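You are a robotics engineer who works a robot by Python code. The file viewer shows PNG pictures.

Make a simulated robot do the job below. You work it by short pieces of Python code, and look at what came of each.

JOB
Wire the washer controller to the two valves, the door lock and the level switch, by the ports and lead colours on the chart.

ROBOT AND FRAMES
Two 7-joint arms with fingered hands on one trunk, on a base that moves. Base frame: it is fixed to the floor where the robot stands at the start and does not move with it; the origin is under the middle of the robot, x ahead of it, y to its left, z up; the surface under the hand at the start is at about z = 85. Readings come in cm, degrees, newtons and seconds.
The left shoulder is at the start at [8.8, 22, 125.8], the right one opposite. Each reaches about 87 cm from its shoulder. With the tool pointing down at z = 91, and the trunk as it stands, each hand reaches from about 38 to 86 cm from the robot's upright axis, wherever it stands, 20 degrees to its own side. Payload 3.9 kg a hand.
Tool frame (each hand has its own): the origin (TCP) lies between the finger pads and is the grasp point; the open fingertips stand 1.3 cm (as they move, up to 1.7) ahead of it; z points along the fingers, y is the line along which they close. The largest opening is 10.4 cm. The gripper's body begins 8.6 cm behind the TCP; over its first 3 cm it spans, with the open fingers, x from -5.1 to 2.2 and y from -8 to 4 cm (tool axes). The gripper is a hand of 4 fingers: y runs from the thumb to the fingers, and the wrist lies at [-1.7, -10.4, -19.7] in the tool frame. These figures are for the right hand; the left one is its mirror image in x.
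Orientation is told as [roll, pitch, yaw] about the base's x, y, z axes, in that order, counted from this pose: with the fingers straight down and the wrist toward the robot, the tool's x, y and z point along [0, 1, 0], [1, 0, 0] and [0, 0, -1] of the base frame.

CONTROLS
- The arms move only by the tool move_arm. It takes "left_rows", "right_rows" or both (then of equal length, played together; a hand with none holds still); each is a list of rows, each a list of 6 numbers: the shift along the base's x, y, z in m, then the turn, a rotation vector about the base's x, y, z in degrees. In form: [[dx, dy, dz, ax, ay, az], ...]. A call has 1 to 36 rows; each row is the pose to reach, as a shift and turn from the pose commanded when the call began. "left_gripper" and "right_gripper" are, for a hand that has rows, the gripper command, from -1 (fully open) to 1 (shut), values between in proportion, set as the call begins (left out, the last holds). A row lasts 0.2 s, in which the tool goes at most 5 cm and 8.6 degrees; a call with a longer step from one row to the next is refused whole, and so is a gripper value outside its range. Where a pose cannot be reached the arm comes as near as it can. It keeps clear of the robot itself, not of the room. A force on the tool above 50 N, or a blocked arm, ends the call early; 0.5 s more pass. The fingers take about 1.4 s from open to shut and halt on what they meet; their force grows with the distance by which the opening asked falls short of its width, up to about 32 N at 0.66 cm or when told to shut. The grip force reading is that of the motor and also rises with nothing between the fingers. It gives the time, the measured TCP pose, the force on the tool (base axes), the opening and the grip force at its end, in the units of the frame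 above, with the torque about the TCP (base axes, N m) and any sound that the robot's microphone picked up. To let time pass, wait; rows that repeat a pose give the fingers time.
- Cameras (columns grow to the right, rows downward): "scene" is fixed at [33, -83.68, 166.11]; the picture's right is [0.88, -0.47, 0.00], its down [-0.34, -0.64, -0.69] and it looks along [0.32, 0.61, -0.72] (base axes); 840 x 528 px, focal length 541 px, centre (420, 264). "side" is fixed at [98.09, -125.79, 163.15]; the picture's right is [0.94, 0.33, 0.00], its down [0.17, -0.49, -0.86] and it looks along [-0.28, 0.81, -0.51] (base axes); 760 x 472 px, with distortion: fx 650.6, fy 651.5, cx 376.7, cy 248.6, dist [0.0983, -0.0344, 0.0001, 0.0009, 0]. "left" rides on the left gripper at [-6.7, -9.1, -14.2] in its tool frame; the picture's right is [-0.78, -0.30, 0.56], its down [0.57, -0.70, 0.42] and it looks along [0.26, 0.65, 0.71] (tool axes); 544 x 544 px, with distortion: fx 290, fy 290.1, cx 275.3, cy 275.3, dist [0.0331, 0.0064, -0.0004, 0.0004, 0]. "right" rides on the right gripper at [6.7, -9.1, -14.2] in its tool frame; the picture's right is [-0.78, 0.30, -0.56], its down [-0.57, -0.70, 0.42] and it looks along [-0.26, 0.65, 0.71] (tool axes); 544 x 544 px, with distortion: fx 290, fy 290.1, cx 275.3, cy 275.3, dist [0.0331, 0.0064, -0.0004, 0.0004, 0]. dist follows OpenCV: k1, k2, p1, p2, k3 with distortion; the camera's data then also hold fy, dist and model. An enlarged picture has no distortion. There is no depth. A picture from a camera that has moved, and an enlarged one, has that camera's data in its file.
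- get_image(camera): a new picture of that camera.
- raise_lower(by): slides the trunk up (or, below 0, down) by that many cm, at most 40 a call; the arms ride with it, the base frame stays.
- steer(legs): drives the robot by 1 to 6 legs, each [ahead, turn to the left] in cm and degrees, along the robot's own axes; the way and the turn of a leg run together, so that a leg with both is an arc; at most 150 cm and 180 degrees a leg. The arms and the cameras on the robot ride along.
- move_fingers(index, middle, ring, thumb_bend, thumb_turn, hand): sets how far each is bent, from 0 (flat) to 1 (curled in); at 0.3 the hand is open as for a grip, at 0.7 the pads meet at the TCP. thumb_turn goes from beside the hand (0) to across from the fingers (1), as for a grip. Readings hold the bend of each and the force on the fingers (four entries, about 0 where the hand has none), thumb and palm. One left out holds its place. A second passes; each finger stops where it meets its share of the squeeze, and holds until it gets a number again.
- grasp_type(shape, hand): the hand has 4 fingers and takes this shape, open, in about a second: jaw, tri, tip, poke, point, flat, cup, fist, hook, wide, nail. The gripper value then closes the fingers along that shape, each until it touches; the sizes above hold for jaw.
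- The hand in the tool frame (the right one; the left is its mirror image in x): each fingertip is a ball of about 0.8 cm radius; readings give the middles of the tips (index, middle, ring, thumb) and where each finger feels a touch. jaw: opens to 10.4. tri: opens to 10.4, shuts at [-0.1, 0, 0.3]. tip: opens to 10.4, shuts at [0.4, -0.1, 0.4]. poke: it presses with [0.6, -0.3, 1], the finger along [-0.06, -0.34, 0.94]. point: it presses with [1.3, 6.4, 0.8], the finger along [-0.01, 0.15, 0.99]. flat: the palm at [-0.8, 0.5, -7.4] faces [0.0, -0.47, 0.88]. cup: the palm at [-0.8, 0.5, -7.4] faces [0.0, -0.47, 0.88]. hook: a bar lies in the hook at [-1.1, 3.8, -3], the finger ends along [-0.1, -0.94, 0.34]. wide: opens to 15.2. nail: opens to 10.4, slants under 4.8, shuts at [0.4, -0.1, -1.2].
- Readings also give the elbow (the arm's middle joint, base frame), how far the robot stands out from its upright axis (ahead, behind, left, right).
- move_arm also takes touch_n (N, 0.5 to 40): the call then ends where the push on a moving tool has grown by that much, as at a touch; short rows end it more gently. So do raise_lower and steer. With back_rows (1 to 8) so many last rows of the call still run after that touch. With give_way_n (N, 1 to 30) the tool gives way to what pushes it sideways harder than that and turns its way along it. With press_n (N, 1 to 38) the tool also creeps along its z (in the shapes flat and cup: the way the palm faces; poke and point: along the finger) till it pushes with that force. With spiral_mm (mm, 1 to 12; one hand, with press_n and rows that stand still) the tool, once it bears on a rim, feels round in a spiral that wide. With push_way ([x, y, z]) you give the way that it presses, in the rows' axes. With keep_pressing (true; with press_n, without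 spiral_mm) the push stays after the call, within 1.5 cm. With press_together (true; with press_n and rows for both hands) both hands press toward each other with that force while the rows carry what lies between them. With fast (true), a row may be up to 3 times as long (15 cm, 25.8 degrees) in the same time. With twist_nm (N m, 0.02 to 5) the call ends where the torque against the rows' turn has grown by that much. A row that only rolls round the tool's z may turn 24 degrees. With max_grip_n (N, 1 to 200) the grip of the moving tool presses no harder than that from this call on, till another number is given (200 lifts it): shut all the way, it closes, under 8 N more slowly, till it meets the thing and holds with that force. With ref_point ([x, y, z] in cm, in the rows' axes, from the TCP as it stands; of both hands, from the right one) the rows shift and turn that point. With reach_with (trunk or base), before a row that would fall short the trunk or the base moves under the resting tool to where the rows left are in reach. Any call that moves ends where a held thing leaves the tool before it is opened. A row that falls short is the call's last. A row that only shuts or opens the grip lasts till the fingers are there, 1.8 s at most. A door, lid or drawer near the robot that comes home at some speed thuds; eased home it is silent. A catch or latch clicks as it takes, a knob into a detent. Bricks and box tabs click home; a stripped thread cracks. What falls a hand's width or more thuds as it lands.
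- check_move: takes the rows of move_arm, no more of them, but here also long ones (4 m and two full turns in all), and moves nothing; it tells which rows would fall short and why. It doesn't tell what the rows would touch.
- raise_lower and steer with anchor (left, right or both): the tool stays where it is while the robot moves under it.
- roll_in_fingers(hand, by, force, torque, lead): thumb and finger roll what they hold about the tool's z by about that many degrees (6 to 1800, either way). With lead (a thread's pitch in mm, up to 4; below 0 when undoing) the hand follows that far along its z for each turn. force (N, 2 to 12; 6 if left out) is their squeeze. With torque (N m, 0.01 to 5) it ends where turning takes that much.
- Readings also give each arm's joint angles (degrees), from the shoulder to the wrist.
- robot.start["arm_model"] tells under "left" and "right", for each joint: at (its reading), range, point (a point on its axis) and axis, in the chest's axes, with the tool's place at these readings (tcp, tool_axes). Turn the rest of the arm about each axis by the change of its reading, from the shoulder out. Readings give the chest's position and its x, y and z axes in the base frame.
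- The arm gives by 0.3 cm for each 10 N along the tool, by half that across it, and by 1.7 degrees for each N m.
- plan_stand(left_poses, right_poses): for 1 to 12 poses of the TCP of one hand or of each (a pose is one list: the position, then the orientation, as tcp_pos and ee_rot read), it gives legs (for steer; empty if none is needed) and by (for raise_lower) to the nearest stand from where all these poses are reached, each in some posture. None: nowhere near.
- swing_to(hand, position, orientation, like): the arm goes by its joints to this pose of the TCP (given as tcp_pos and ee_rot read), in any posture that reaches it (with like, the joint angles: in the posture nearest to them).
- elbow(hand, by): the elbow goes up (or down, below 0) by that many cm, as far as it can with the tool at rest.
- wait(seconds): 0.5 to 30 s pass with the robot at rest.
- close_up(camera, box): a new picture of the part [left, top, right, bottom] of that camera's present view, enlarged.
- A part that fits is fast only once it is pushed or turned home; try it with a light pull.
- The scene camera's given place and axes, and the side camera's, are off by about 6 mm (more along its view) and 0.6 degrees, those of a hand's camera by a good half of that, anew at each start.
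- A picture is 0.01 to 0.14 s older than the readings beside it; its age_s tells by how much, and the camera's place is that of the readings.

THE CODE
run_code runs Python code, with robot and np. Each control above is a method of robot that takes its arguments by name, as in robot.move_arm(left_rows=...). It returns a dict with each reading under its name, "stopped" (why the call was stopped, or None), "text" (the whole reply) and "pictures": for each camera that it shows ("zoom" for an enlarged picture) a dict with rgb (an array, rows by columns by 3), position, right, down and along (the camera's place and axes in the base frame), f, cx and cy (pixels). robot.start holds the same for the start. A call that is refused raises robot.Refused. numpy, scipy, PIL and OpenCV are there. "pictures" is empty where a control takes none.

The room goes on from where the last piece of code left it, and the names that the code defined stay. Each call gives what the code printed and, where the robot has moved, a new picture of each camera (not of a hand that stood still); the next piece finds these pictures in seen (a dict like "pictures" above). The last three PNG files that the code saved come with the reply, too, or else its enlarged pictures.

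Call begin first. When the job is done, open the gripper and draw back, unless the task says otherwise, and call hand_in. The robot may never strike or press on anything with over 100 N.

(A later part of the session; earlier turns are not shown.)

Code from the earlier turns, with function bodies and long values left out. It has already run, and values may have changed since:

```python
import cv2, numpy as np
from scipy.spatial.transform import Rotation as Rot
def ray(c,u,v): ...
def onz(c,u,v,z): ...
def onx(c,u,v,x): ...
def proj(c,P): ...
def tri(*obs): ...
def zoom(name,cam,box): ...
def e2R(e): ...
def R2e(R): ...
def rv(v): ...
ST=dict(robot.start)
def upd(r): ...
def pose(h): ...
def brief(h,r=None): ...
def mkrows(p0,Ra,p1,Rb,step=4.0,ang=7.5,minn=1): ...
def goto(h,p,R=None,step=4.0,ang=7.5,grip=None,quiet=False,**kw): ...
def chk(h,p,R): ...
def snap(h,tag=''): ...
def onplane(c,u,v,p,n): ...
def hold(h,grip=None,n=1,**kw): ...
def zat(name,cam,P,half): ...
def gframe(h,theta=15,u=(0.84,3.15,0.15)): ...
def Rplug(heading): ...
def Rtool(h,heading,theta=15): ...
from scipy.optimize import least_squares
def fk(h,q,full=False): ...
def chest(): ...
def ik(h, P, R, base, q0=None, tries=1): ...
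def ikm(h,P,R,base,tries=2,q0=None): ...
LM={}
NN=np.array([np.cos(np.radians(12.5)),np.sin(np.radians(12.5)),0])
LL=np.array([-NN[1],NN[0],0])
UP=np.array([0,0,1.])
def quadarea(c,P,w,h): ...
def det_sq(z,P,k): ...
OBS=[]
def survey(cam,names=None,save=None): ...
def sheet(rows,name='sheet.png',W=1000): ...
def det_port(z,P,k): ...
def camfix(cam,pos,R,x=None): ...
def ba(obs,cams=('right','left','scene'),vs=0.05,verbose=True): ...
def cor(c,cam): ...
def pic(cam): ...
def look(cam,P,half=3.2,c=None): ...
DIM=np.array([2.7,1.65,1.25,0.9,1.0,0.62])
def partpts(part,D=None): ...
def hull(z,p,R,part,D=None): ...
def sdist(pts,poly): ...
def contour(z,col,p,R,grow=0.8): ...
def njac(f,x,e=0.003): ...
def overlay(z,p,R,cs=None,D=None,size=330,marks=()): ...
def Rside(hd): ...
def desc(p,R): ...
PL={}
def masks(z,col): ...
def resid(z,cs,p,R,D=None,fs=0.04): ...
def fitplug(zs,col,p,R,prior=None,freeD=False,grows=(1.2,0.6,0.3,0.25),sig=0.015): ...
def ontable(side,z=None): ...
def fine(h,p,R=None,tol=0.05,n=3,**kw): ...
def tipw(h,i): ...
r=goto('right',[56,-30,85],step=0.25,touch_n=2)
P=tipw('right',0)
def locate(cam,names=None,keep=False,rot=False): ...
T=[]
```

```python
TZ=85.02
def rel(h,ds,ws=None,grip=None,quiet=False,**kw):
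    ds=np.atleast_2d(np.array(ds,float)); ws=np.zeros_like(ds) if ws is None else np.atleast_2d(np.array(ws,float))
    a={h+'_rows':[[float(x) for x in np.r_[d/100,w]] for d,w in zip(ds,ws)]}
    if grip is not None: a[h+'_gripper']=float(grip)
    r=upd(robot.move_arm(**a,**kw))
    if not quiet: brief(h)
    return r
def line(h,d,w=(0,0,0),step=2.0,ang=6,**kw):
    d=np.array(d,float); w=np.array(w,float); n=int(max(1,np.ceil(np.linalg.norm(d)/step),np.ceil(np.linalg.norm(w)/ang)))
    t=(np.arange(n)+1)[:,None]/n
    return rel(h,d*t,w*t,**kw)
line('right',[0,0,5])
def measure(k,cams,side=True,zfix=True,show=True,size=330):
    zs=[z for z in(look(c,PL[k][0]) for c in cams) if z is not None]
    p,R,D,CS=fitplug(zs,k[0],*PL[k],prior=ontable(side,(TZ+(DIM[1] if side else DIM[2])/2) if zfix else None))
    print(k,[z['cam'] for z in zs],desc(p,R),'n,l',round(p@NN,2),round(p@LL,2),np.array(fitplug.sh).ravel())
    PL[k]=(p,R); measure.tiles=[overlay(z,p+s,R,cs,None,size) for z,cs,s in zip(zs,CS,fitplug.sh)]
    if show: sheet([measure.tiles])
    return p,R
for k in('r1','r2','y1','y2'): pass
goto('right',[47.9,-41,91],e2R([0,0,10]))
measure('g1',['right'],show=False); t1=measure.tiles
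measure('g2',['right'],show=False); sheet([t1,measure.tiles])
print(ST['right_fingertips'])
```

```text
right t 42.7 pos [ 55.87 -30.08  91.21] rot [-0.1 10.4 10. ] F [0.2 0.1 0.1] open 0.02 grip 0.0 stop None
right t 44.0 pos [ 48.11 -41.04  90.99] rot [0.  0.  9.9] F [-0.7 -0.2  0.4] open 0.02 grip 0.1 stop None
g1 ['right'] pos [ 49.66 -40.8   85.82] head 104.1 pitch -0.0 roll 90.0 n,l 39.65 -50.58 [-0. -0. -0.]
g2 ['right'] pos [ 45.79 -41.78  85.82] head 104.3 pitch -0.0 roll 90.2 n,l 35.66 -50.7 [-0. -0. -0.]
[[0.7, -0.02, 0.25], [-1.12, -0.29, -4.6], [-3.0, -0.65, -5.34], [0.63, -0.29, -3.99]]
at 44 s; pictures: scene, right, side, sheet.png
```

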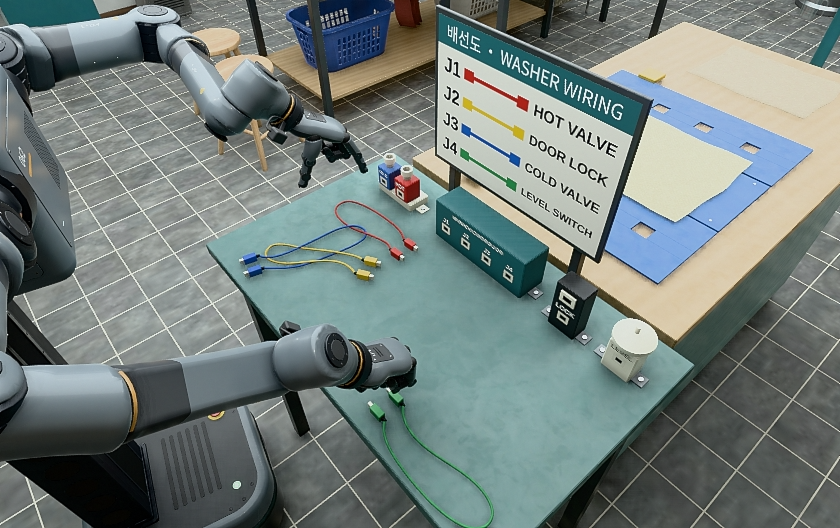

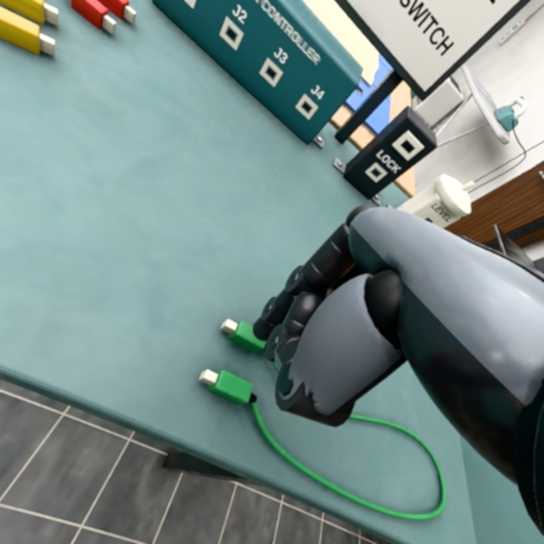

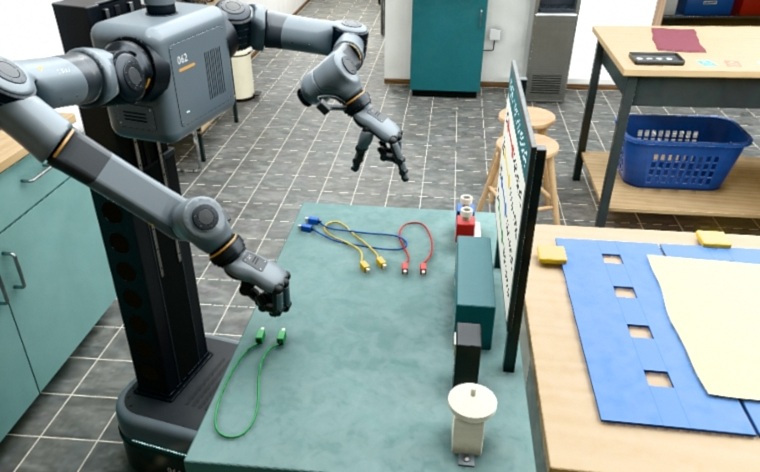

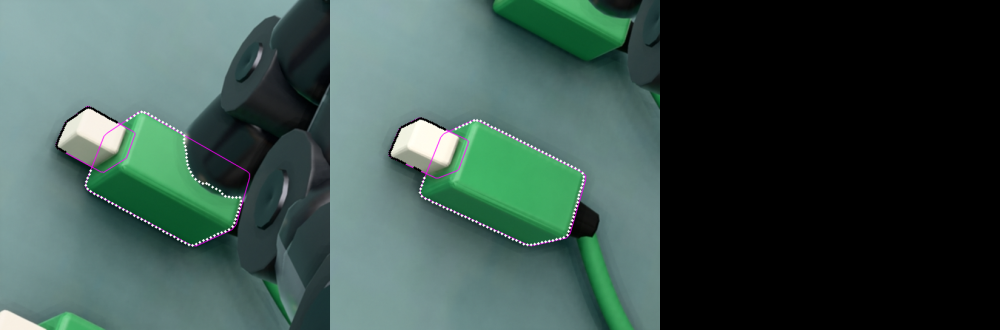

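```python
OFF={'left':np.zeros(3),'right':np.zeros(3),'scene':np.zeros(3),'side':np.zeros(3)}
def upd(r):
    for h in('left','right'):
        if h+'_tcp_pos' in r and np.abs(np.array(r[h+'_tcp_pos'])-ST[h+'_tcp_pos']).max()>0.025: OFF[h]=np.zeros(3)
    for k,v in r.items():
        if k!='pictures': ST[k]=v
    for k in ('left_touch','right_touch'):
        if k not in r: ST[k]=None
    return r
def pose(h): return np.array(ST[h+'_tcp_pos'],float)+OFF[h], e2R(ST[h+'_ee_rot'])
def cor(c,cam):
    R=np.stack([c['right'],c['down'],c['along']],1); p,R=camfix(cam,np.array(c['position']),R)
    d=dict(c); d.update(position=p+OFF[cam],right=R[:,0],down=R[:,1],along=R[:,2],cx=c['cx']-0.5,cy=c['cy']-0.5,cam=cam); return d
def loc(h,names=None):
    x=locate(h,names)
    if x is not None: OFF[h]=x[:3].copy()
    return x
POKE={'right':np.array([0.68,-0.03,0.25]),'left':np.array([-0.68,-0.03,0.25])}
def tipover(h,k,sgn,amax=55,along=0.0):
    p,R=PL[k]; a=R[:,0].copy(); a[2]=0; a/=np.linalg.norm(a); s=np.cross(a,UP)*sgn   # sgn +1: to the plug's right
    p0,Rt=pose(h); ball=p0+Rt@POKE[h]
    piv=p+a*along+s*0.6; piv[2]=TZ
    st=piv-s*2.4+UP*1.25
    d=st-ball
    line(h,[d[0],d[1],0],quiet=True); r=line(h,[0,0,d[2]],step=1.0,touch_n=3)
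    if r['stopped']: return
    pts=[piv-s*2.15+UP*1.27]
    for ph in np.radians(np.arange(0,amax+1,5)):
        x,z=-2.02,1.32
        pts.append(piv+s*(x*np.cos(ph)+z*np.sin(ph))+UP*(-x*np.sin(ph)+z*np.cos(ph)))
    rel(h,[q-st for q in pts]+[pts[-1]-st]*2)
    PL[k]=(piv+s*0.8+UP*DIM[2]/2-a*along,rv([0,0,np.degrees(np.arctan2(a[1],a[0]))]))
loc('right'); measure('g1',['right'],show=False)
tipover('right','g1',+1)
z1=look('right',PL['g1'][0]); z2=look('side',PL['g1'][0])
line('right',[-1.5,0,3])
measure('g1',['right','scene'],side=False,show=False)
sheet([measure.tiles,[overlay(z1,*PL['g1'])]])
```

```text
right 20 ['J2', 'J3', 'J4', 'LOCK', 'LEVEL'] 5
right offset [-0.01 -0.04  0.08  0.    0.   -0.  ] res0 0.11199999999999999 res 0.12
g1 ['right'] pos [ 49.69 -40.85  85.82] head 104.1 pitch -0.0 roll 90.0 n,l 39.67 -50.64 [-0. -0. -0.]
right t 46.7 pos [ 47.89 -41.9   86.25] rot [0.  0.  9.9] F [-0.5  0.1 -0.3] open 0.02 grip 0.1 stop None
right t 49.8 pos [ 50.12 -41.22  87.5 ] rot [0.  0.  9.9] F [-0.3  0.6  0.2] open 0.02 grip 0.2 stop None
right t 50.7 pos [ 48.74 -41.34  90.59] rot [-0.1  0.   9.9] F [ 0.   0.1 -0.1] open 0.02 grip 0.1 stop None
g1 ['right', 'scene'] pos [ 51.44 -40.74  85.65] head 99.1 pitch 0.0 roll -0.0 n,l 41.4 -50.91 [-0.01 -0.02 -0.01 -0.01  0.01  0.  ]
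at 51 s; pictures: scene, right, side, sheet.png
```

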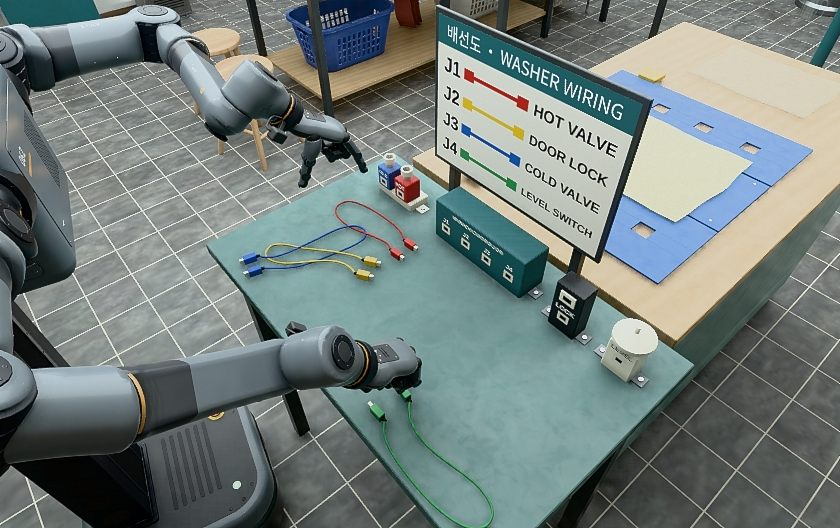

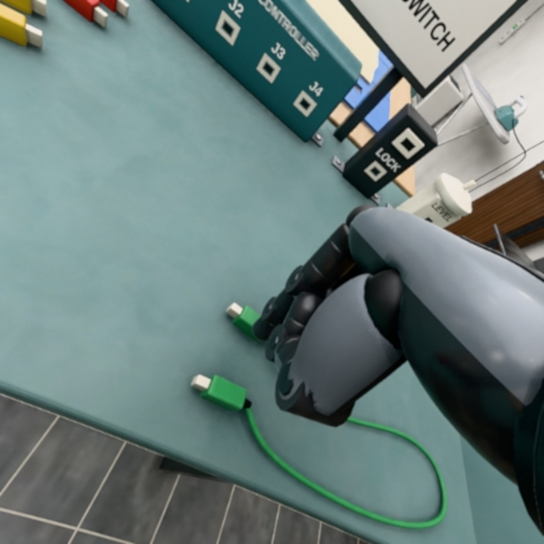

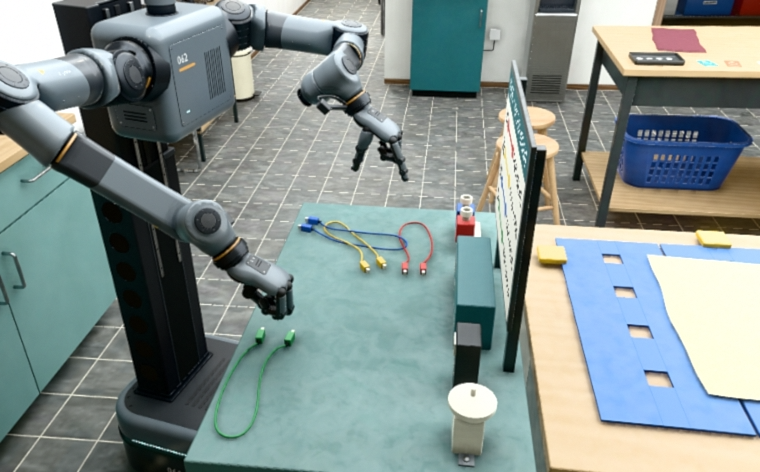

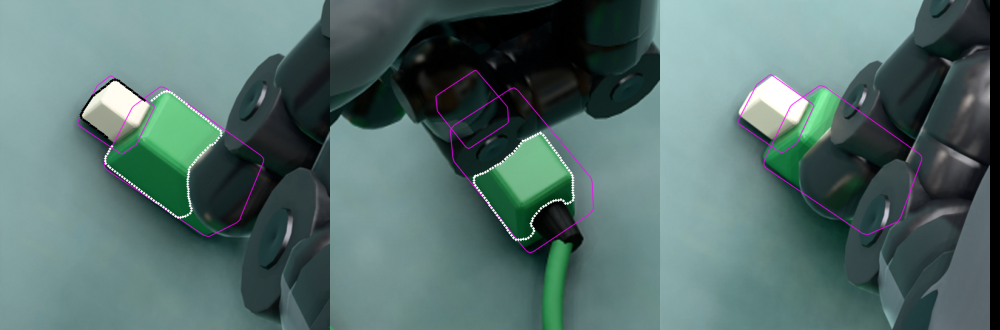

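```python
line('right',[-2,2,5])
p=PL['g1'][0]
PL['g1']=(p,Rside(100)); measure('g1',['right','scene'],side=True,show=False); t1=measure.tiles; s1=PL['g1']
PL['g1']=(p,rv([0,0,100])); measure('g1',['right','scene'],side=False,show=False); t2=measure.tiles
z=look('side',p,4)
sheet([t1,[cv2.resize(z['rgb'][:,144:616],(330,330))],t2])
```

```text
right t 51.7 pos [ 46.6  -39.17  95.68] rot [-0.1  0.   9.8] F [-0.6 -0.1  0. ] open 0.02 grip 0.0 stop None
g1 ['right', 'scene'] pos [ 51.25 -40.6   85.81] head 96.1 pitch 0.1 roll 90.0 n,l 41.25 -50.73 [-0.03  0.03 -0.04  0.03 -0.04 -0.02]
g1 ['right', 'scene'] pos [ 51.39 -40.51  85.66] head 95.5 pitch 0.0 roll -0.0 n,l 41.4 -50.67 [-0.03 -0.05 -0.02  0.03  0.02  0.03]
at 52 s; pictures: scene, right, side, sheet.png
```

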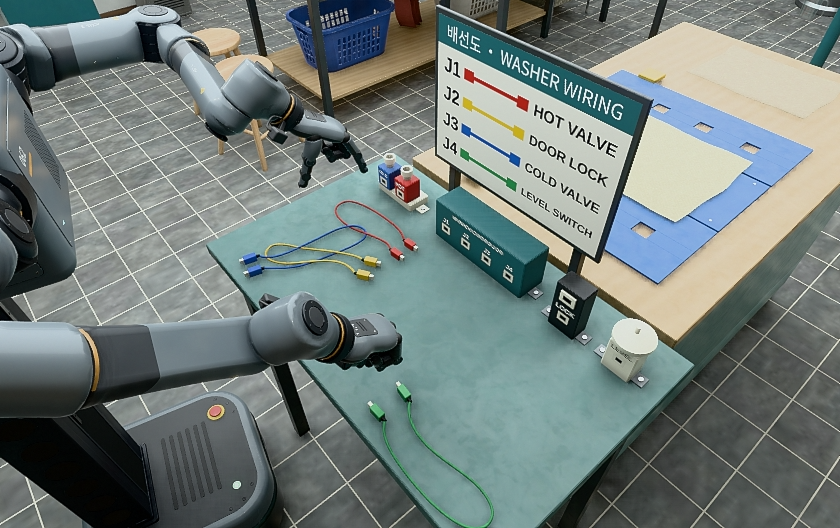

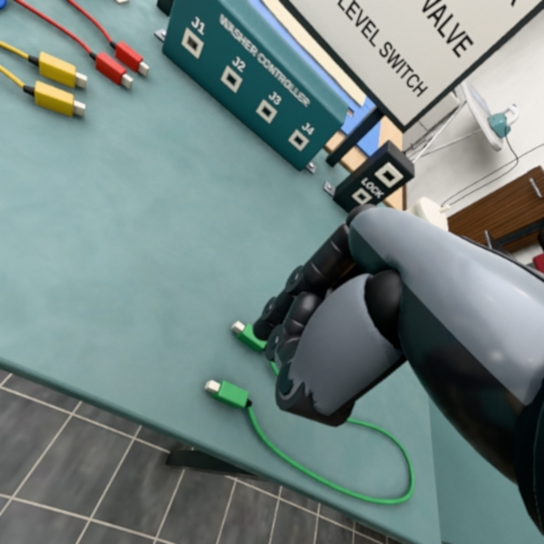

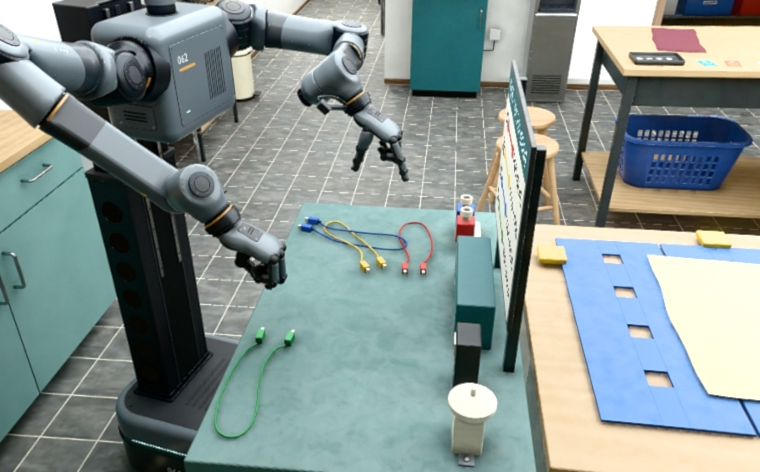

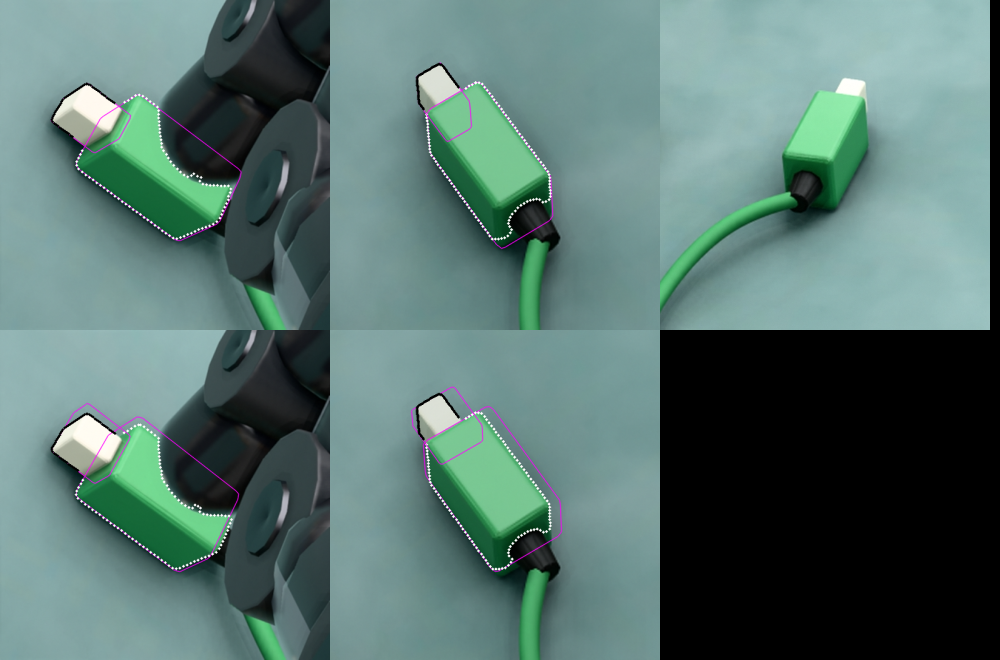

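```python
PL['g1']=s1
upd(robot.grasp_type(shape='point',hand='right')); hold('right',n=3); print(ST['right_fingertips'])
PT={'right':np.array([1.3,6.28,0.02]),'left':np.array([-1.3,6.28,0.02])}
p,R=PL['g1']; a=R[:,0].copy(); a[2]=0; a/=np.linalg.norm(a); s=np.cross(a,UP)
Rt=rv([0,0,6])@e2R([0,-8,0])
goto('right',p+s*0.2+UP*4-Rt@PT['right'],Rt)
loc('right'); measure('g1',['right'])
print(ST['right_fingertips'], tipw('right',0))
```

```text
[[1.26, 5.95, 0.16], [-1.17, -0.69, -5.57], [-3.0, -0.95, -6.1], [1.79, 3.06, -2.58]]
right t 57.2 pos [ 45.46 -42.49  88.83] rot [-0.1 -8.   6.4] F [0.2 0.3 0.2] open 0.02 grip 0.1 stop None
right 21 ['J2', 'J3', 'J4', 'LOCK', 'LEVEL'] 5
right offset [-0.1 -0.   0.   0.   0.  -0. ] res0 0.08 res 0.04
g1 ['right'] pos [ 51.3  -40.69  85.82] head 96.6 pitch -0.0 roll 90.0 n,l 41.27 -50.83 [-0. -0. -0.]
[[1.26, 5.95, 0.16], [-1.17, -0.69, -5.57], [-3.0, -0.95, -6.1], [1.79, 3.06, -2.58]] [ 51.1  -40.58  89.5 ]
at 57 s; pictures: scene, right, side, sheet.png
```

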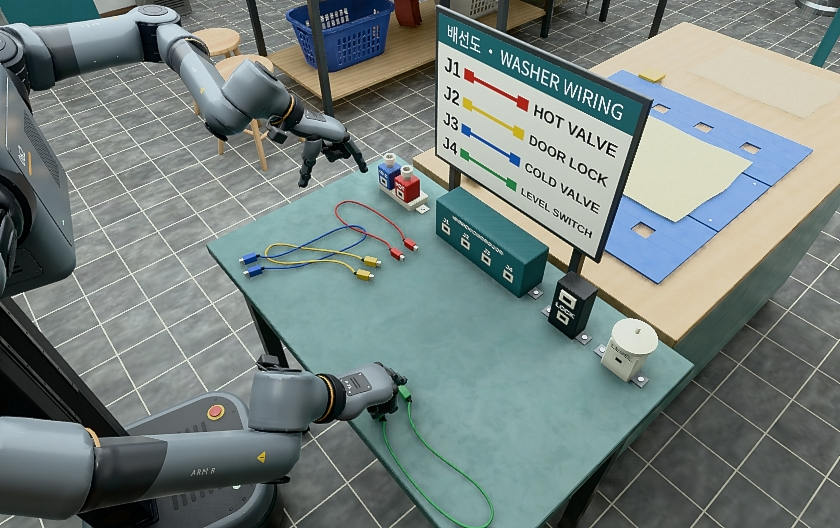

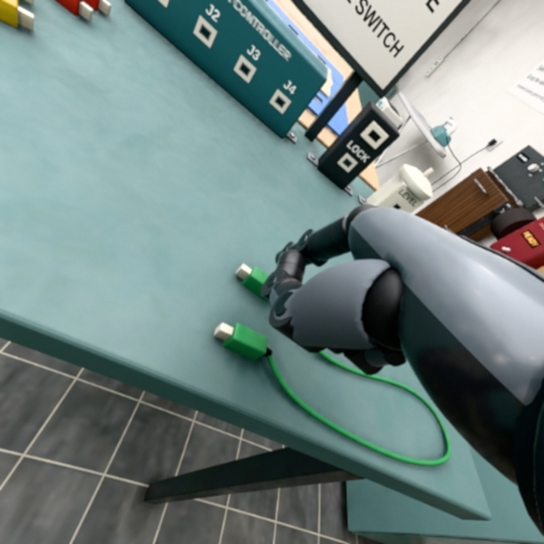

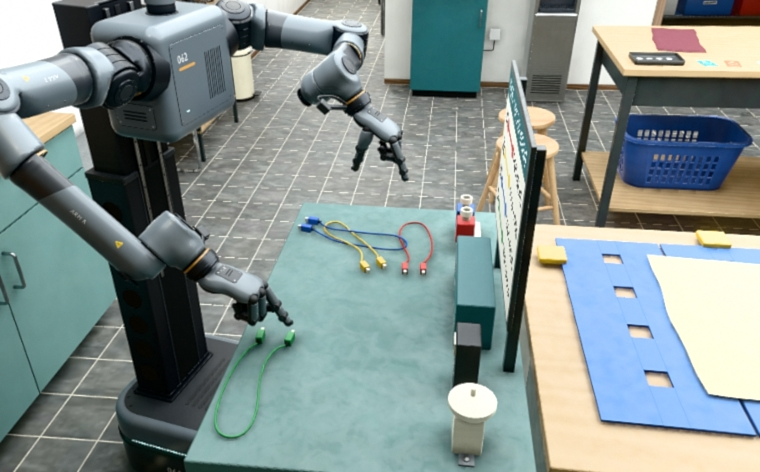

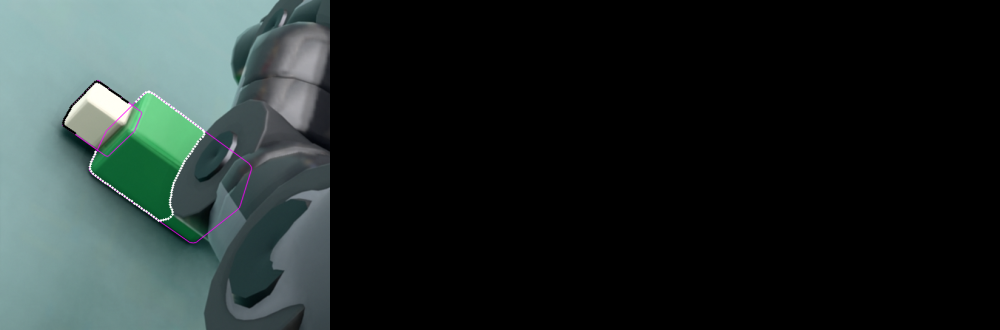

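```python
PT['right']=np.array([1.27,6.05,0.12])
p,R=PL['g1']; a=R[:,0].copy(); a[2]=0; a/=np.linalg.norm(a); s=np.cross(a,UP)
p0,Rt=pose('right'); d=p+s*0.25+UP*2.0-(p0+Rt@PT['right'])
line('right',d)
r=line('right',[0,0,-0.9],step=0.05,touch_n=2); print(ST['right_touch'],ST['right_finger forces'],ST['right_fingertips'])
def freefit(k,cams,size=250,prior=None,grows=(0.8,0.5,0.3,0.25)):
    zs=[z for z in(look(c,PL[k][0]) for c in cams) if z is not None]
    p,R,D,CS=fitplug(zs,k[0],*PL[k],prior=prior,grows=grows); PL[k]=(p,R); print(k,desc(p,R),np.array(fitplug.sh).ravel())
    freefit.zs=zs
    return [overlay(z,p+s,R,cs,None,size) for z,cs,s in zip(zs,CS,fitplug.sh)]
def sidecrop(P,half=4,size=250):
    z=look('side',P,half); H,W=z['rgb'].shape[:2]; return cv2.resize(z['rgb'][:,(W-H)//2:(W+H)//2],(size,size),interpolation=cv2.INTER_AREA)
T=[]
for i in range(3):
    line('right',s*0.45,step=0.09,press_n=2,push_way=[0,0,-1]); print(ST['right_finger forces'])
    T.append([sidecrop(PL['g1'][0]+[1.5,0,0]),overlay(look('right',PL['g1'][0]),*PL['g1'],size=250)])
sheet(T)
```

```text
right t 57.9 pos [ 45.84 -42.58  87.18] rot [-0.1 -7.9  6.5] F [ 0.7 -0.8 -0.4] open 0.02 grip 0.1 stop None
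right t 61.7 pos [ 45.73 -42.66  86.35] rot [-0.1 -8.   6.4] F [ 0.6 -0.5  1.5] open 9.58 grip 0.0 stop None
[[1.16, 6.11, 0.63], None, None, None] [1.0, 0.1, 0.0, 0.0, 0.1, 0.0] [[1.26, 6.27, -0.03], [-1.17, -0.69, -5.57], [-3.0, -0.95, -6.1], [1.79, 3.06, -2.58]]
right t 63.0 pos [ 46.31 -42.55  86.2 ] rot [-0.1 -8.1  6.4] F [0.6 0.3 3.1] open 0.0 grip 0.1 stop None
[2.2, 0.1, 0.1, 0.1, 0.0, 0.0]
right t 64.6 pos [ 46.73 -42.44  86.18] rot [ 0.  -8.1  6.4] F [0.2 0.  1.4] open 0.0 grip 0.0 stop None
[1.3, 0.1, 0.0, 0.1, 0.0, 0.1]
right t 66.1 pos [ 47.03 -42.46  86.2 ] rot [-0.1 -8.   6.5] F [0.  0.3 1.4] open 9.6 grip 0.0 stop None
[0.9, 0.0, 0.0, 0.0, 0.0, 0.0]
at 66 s; pictures: scene, right, side, sheet.png
```

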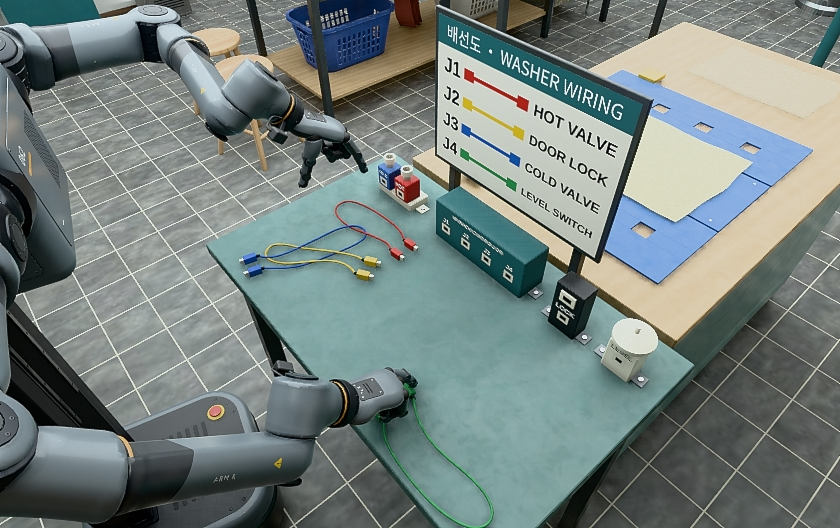

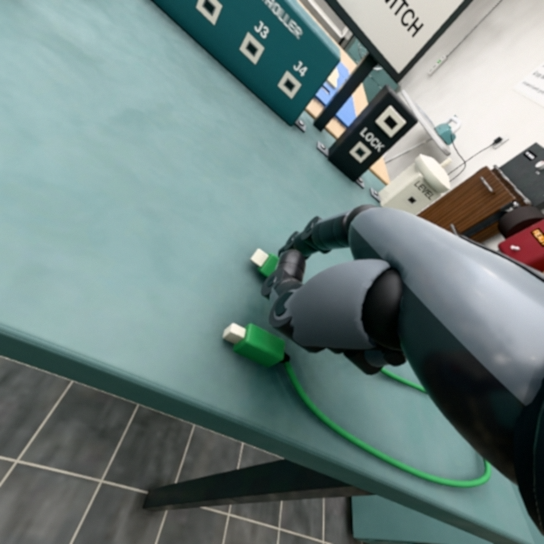

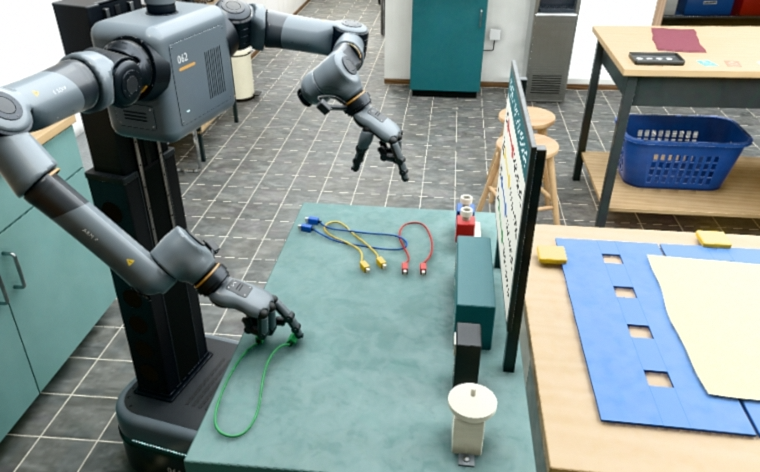

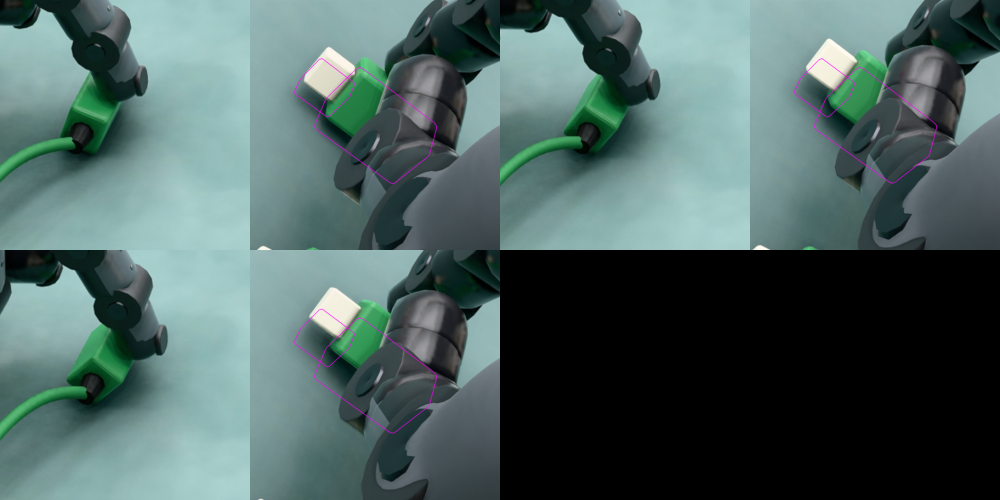

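```python
T=[]
for i in range(3):
    line('right',s*0.4-UP*0.1,step=0.09,press_n=1.5,push_way=[0,0,-1]); print(ST['right_finger forces'])
    T.append([sidecrop(PL['g1'][0]+[1.5,0,0]),overlay(look('right',PL['g1'][0]),*PL['g1'],size=250)])
line('right',[0,0,3],step=0.5)
T.append([sidecrop(PL['g1'][0]+[1.5,0,0]),overlay(look('right',PL['g1'][0]),*PL['g1'],size=250)])
sheet(T)
```

```text
right t 67.5 pos [ 47.45 -42.5   85.87] rot [-0.1 -7.9  6.4] F [0.7 0.1 1. ] open 0.01 grip 0.1 stop None
[0.0, 0.0, 0.0, 0.0, 0.0, 0.0]
right t 69.0 pos [ 47.77 -42.35  85.44] rot [-0.1 -7.9  6.5] F [ 0.   0.4 -0.9] open 0.01 grip 0.0 stop None
[0.0, 0.1, 0.0, 0.0, 0.0, 0.0]
right t 70.2 pos [ 48.19 -42.27  84.94] rot [-0.1 -7.9  6.4] F [ 0.5 -1.3  1. ] open 0.01 grip 0.0 stop None
[0.1, 0.0, 0.0, 0.0, 0.0, 0.0]
right t 71.7 pos [ 48.21 -42.26  87.94] rot [-0.1 -7.9  6.4] F [-0.4 -0.2  0.3] open 0.01 grip 0.1 stop None
at 72 s; pictures: scene, right, side, sheet.png
```

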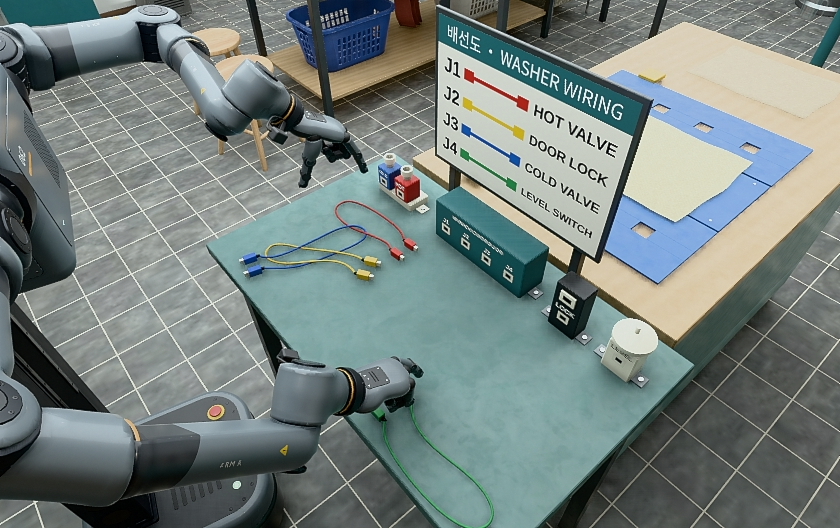

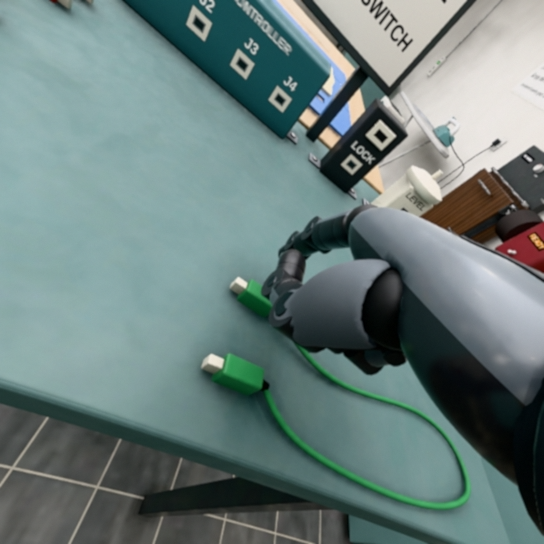

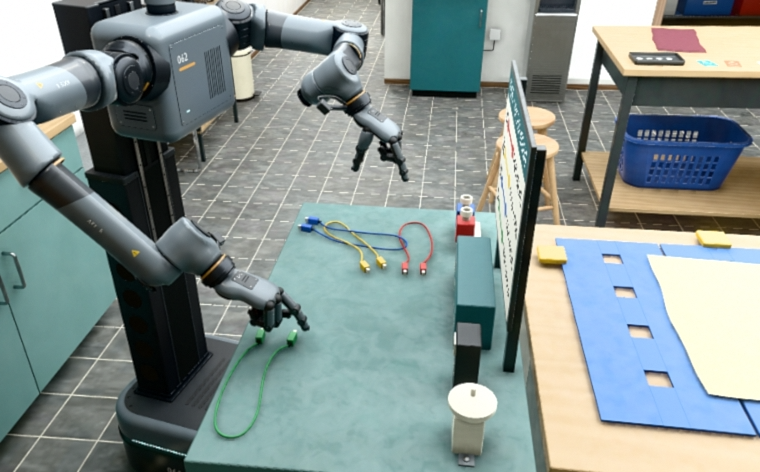

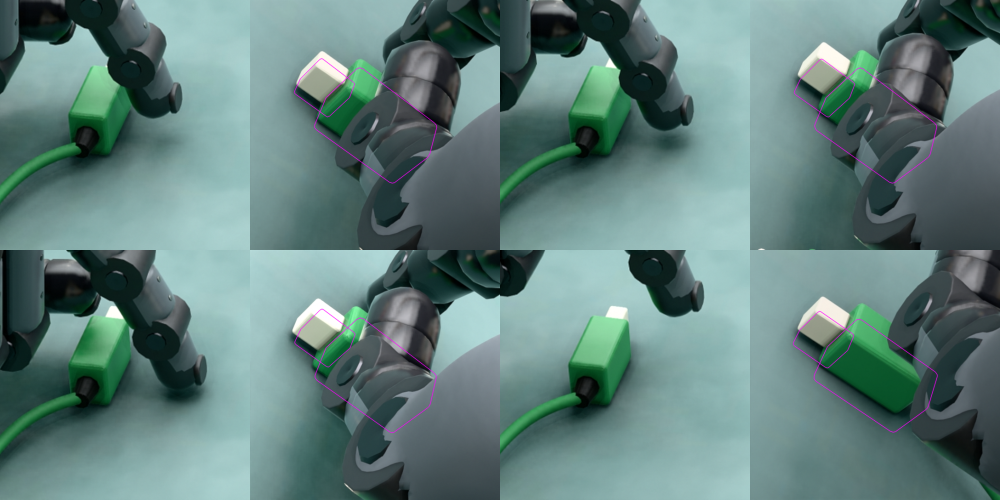

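```python
PT['right']=np.array([1.26,6.27,-0.03])
loc('right'); measure('g1',['right'],show=False)
p,R=PL['g1']; a=R[:,0].copy(); a[2]=0; a/=np.linalg.norm(a); s=np.cross(a,UP)
p0,Rt=pose('right'); d=p+s*0.0+UP*1.9-(p0+Rt@PT['right'])
line('right',[d[0],d[1],0]); line('right',[0,0,d[2]])
r=line('right',[0,0,-0.9],step=0.05,touch_n=2); print(ST['right_touch'],ST['right_finger forces'],ST['right_fingertips'])
T=[[sidecrop(PL['g1'][0]+[1.5,0,0],3)]]
for dd in (0.5,0.5,0.3,0.2):
    line('right',s*dd,step=0.09,press_n=2,push_way=[0,0,-1]); print(ST['right_finger forces'],ST['right_touch'])
    T.append([sidecrop(PL['g1'][0]+[1.5,0,0],3)])
sheet(T)
```

```text
right 22 ['J2', 'J3', 'J4', 'LOCK', 'LEVEL'] 5
right offset [-0.03 -0.07 -0.13  0.    0.   -0.  ] res0 0.33 res 0.188
g1 ['right'] pos [ 51.7  -40.59  85.82] head 98.5 pitch -0.0 roll 90.0 n,l 41.69 -50.81 [-0. -0. -0.]
right t 72.6 pos [ 45.7  -42.54  88.05] rot [-0.1 -8.   6.4] F [-0.8  0.6 -0.5] open 0.01 grip 0.0 stop None
right t 73.1 pos [ 45.86 -42.56  87.06] rot [ 0.  -7.9  6.5] F [-0.9  0.2  0. ] open 0.01 grip 0.0 stop None
right t 77.2 pos [ 45.78 -42.58  86.23] rot [-0.1 -8.1  6.4] F [ 0.4 -0.7  1.3] open 9.61 grip 0.2 stop stopped in row 18 (right hand): the force on the tool changed by as much as was asked; the commanded pose now lies on the row's line, as far along as the tool got
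[[1.24, 6.2, 0.57], None, None, None] [1.4, 0.0, 0.0, 0.1, 0.0, 0.0] [[1.26, 6.27, -0.03], [-1.17, -0.69, -5.57], [-3.0, -0.95, -6.1], [1.79, 3.06, -2.58]]
right t 78.9 pos [ 46.25 -42.42  86.37] rot [ 0.1 -8.3  6.4] F [ 0.1 -1.1  3.2] open 0.0 grip 0.0 stop None
[2.4, 0.0, 0.0, 0.0, 0.0, 0.0] [[1.21, 6.12, 0.64], None, None, None]
right t 80.7 pos [ 46.84 -42.36  86.44] rot [-0.1 -8.3  6.4] F [ 0.5 -0.6  1.5] open 0.0 grip 0.2 stop None
[2.0, 0.1, 0.0, 0.1, 0.0, 0.0] [[1.33, 5.89, 0.54], None, None, None]
right t 82.0 pos [ 47.14 -42.37  86.34] rot [ 0.  -8.2  6.4] F [-0.1 -0.7  1. ] open 9.61 grip 0.1 stop None
[1.5, 0.0, 0.0, 0.0, 0.1, 0.0] [[1.29, 5.84, 0.41], None, None, None]
right t 83.3 pos [ 47.23 -42.3   86.28] rot [-0.1 -8.2  6.4] F [ 0.4 -0.7  0.1] open 0.0 grip 0.1 stop None
[0.7, 0.1, 0.0, 0.1, 0.0, 0.0] [[1.31, 5.87, 0.45], None, None, None]
at 84 s; pictures: scene, right, side, sheet.png
```

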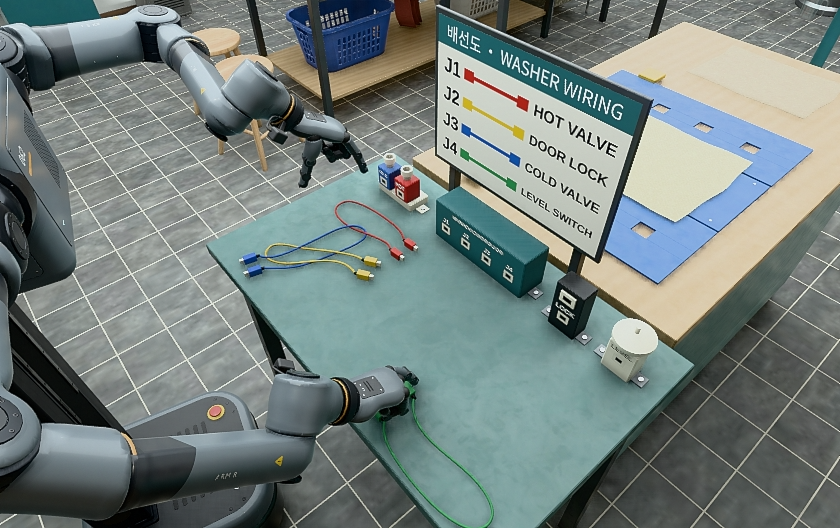

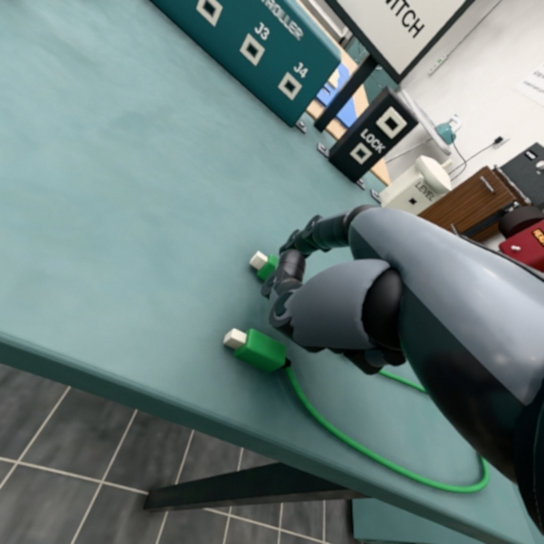

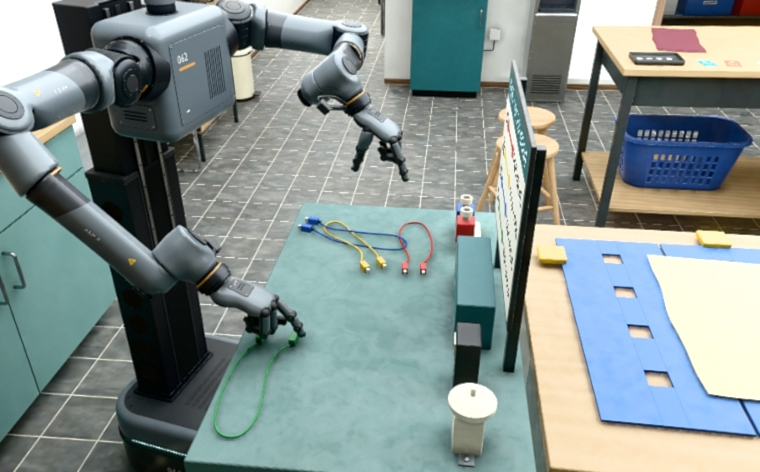

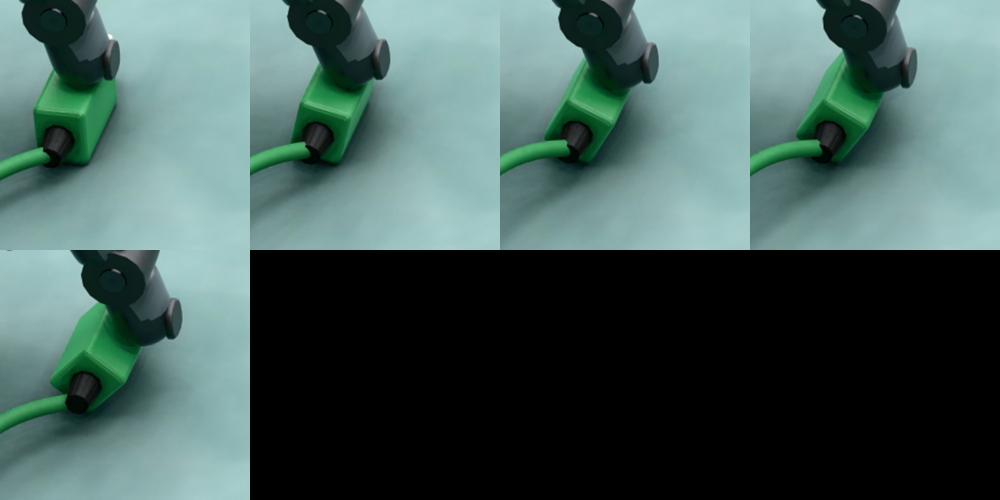

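```python
T=[]
line('right',s*0.05+UP*0.5,step=0.25); T.append([sidecrop(PL['g1'][0]+[1.5,0,0],3)])
line('right',UP*2.5,step=0.5); T.append([sidecrop(PL['g1'][0]+[1.5,0,0],3)])
upd(robot.wait(seconds=1)); T.append([sidecrop(PL['g1'][0]+[1.5,0,0],3)])
sheet(T)
```

```text
right t 84.7 pos [ 47.27 -42.19  86.84] rot [-0.1 -8.   6.5] F [ 0.2 -0.4 -0.2] open 9.59 grip 0.1 stop None
right t 86.1 pos [ 47.34 -42.33  89.34] rot [-0.1 -8.   6.5] F [-0.2 -0.1  0.2] open 9.59 grip 0.0 stop None
at 87 s; pictures: scene, right, side, sheet.png
```

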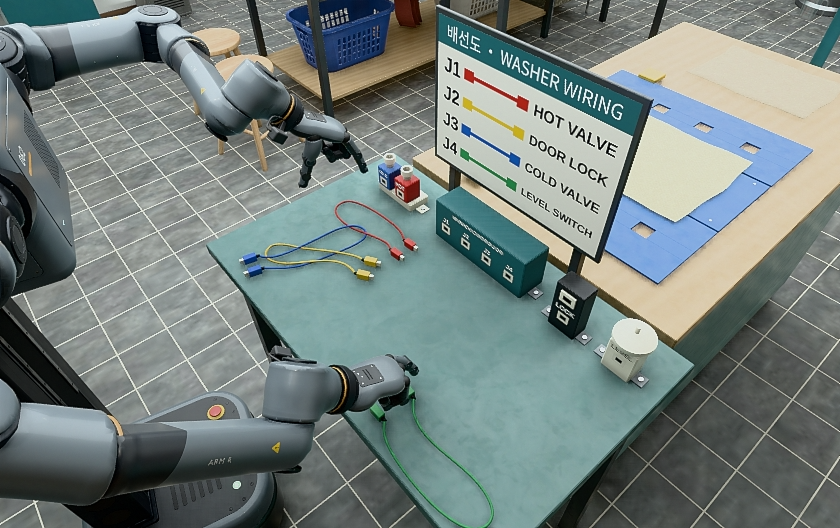

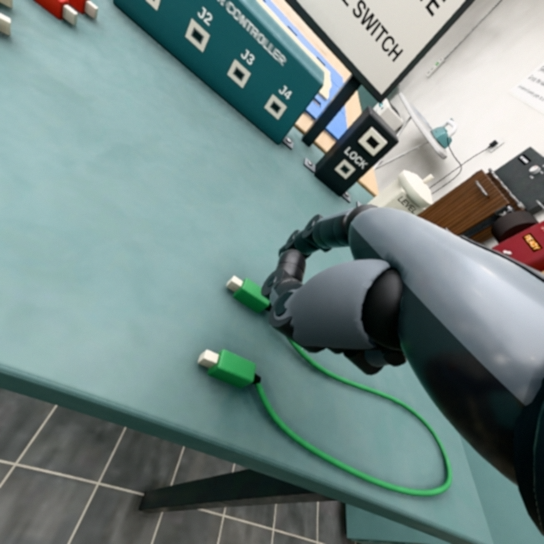

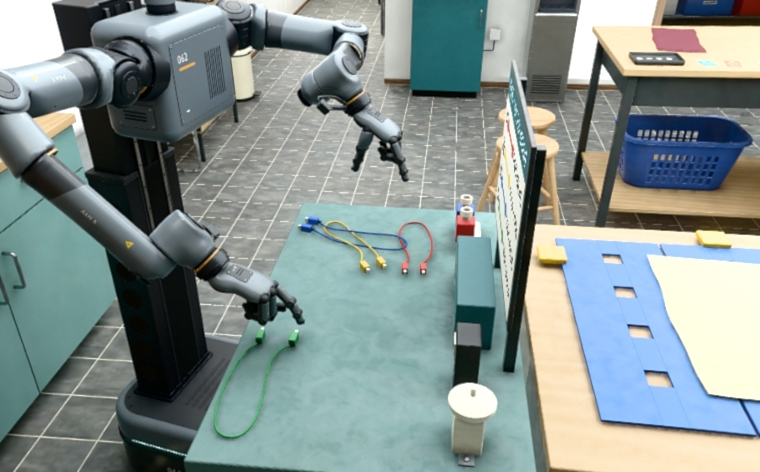

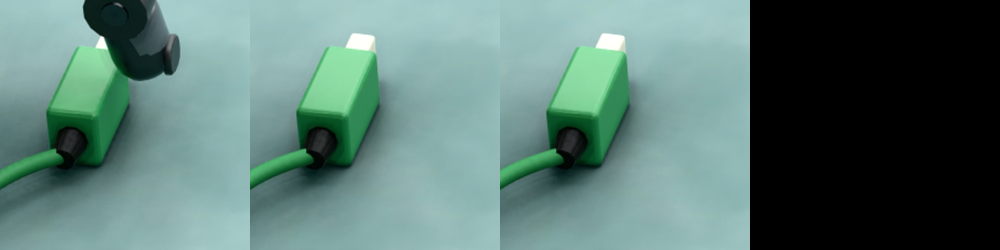

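```python
loc('right'); measure('g1',['right'],show=False)
p,R=PL['g1']; a=R[:,0].copy(); a[2]=0; a/=np.linalg.norm(a); s=-np.cross(a,UP)
p0,Rt=pose('right'); d=p+s*0.0+UP*1.85-(p0+Rt@PT['right'])
line('right',[d[0],d[1],0]); line('right',[0,0,d[2]])
r=line('right',[0,0,-0.9],step=0.05,touch_n=2); print(ST['right_touch'],ST['right_finger forces'],ST['right_fingertips'])
PC=PL['g1'][0]+[0.5,0,0]
T=[[sidecrop(PC,3)]]
for dd in (0.5,0.5,0.3,0.2,0.2):
    line('right',s*dd,step=0.09,press_n=2,push_way=[0,0,-1]); print(ST['right_finger forces'],ST['right_touch'])
    T.append([sidecrop(PC,3)])
sheet(T)
```

```text
right 23 ['J2', 'J3', 'J4', 'LOCK', 'LEVEL'] 5
right offset [-0.19  0.04  0.02  0.    0.   -0.  ] res0 3.622 res 3.642
g1 ['right'] pos [ 51.92 -40.6   85.82] head 98.5 pitch -0.0 roll 90.0 n,l 41.9 -50.88 [-0. -0. -0.]
right t 87.7 pos [ 46.02 -42.61  89.33] rot [-0.1 -8.1  6.5] F [-0.7 -0.1 -0.2] open 9.59 grip 0.1 stop None
right t 88.5 pos [ 46.09 -42.71  86.68] rot [-0.1 -8.   6.5] F [-0.4 -0.5  0.8] open 9.59 grip 0.1 stop None
right t 91.1 pos [ 46.13 -42.5   86.33] rot [ 0.  -8.4  6.5] F [-1.6  1.3  1.3] open 0.0 grip 0.0 stop stopped in row 11 (right hand): the force on the tool changed by as much as was asked; the commanded pose now lies on the row's line, as far along as the tool got
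[[1.37, 6.13, 0.66], None, None, None] [1.5, 0.0, 0.1, 0.0, 0.1, 0.0] [[1.23, 6.29, 0.08], [-1.17, -0.69, -5.57], [-3.0, -0.95, -6.1], [1.79, 3.06, -2.58]]
right t 92.7 pos [ 45.66 -42.61  86.31] rot [ 0.  -8.4  6.5] F [ 1.5 -0.1  1.9] open 9.62 grip 0.0 stop None
[2.3, 0.0, 0.2, 0.1, 0.0, 0.0] [[1.38, 6.14, 0.59], None, None, None]
right t 94.2 pos [ 45.18 -42.53  86.39] rot [-0.1 -8.6  6.3] F [ 0.8 -0.1  3.6] open 9.62 grip 0.0 stop None
[3.0, 0.1, 0.0, 0.1, 0.0, 0.1] [[1.26, 6.31, 0.53], None, None, None]
right t 95.6 pos [ 44.74 -42.61  86.28] rot [-0.1 -8.5  6.3] F [ 0.  -0.1  3. ] open 0.01 grip 0.1 stop None
[3.4, 0.1, 0.0, 0.0, 0.1, 0.0] [[1.42, 6.67, 0.64], None, None, None]
right t 96.4 pos [ 44.52 -42.72  86.44] rot [-0.1 -8.6  6.3] F [ 0.2 -0.2  2.5] open 0.01 grip 0.0 stop None
[3.7, 0.1, 0.0, 0.0, 0.1, 0.0] [[1.52, 6.6, 0.56], None, None, None]
right t 97.3 pos [ 44.26 -42.75  86.52] rot [-0.1 -8.5  6.3] F [ 0.9 -0.3  1.6] open 9.61 grip 0.0 stop None
[3.2, 0.0, 0.1, 0.0, 0.0, 0.0] [[1.58, 6.69, 0.56], None, None, None]
at 97 s; pictures: scene, right, side, sheet.png
```

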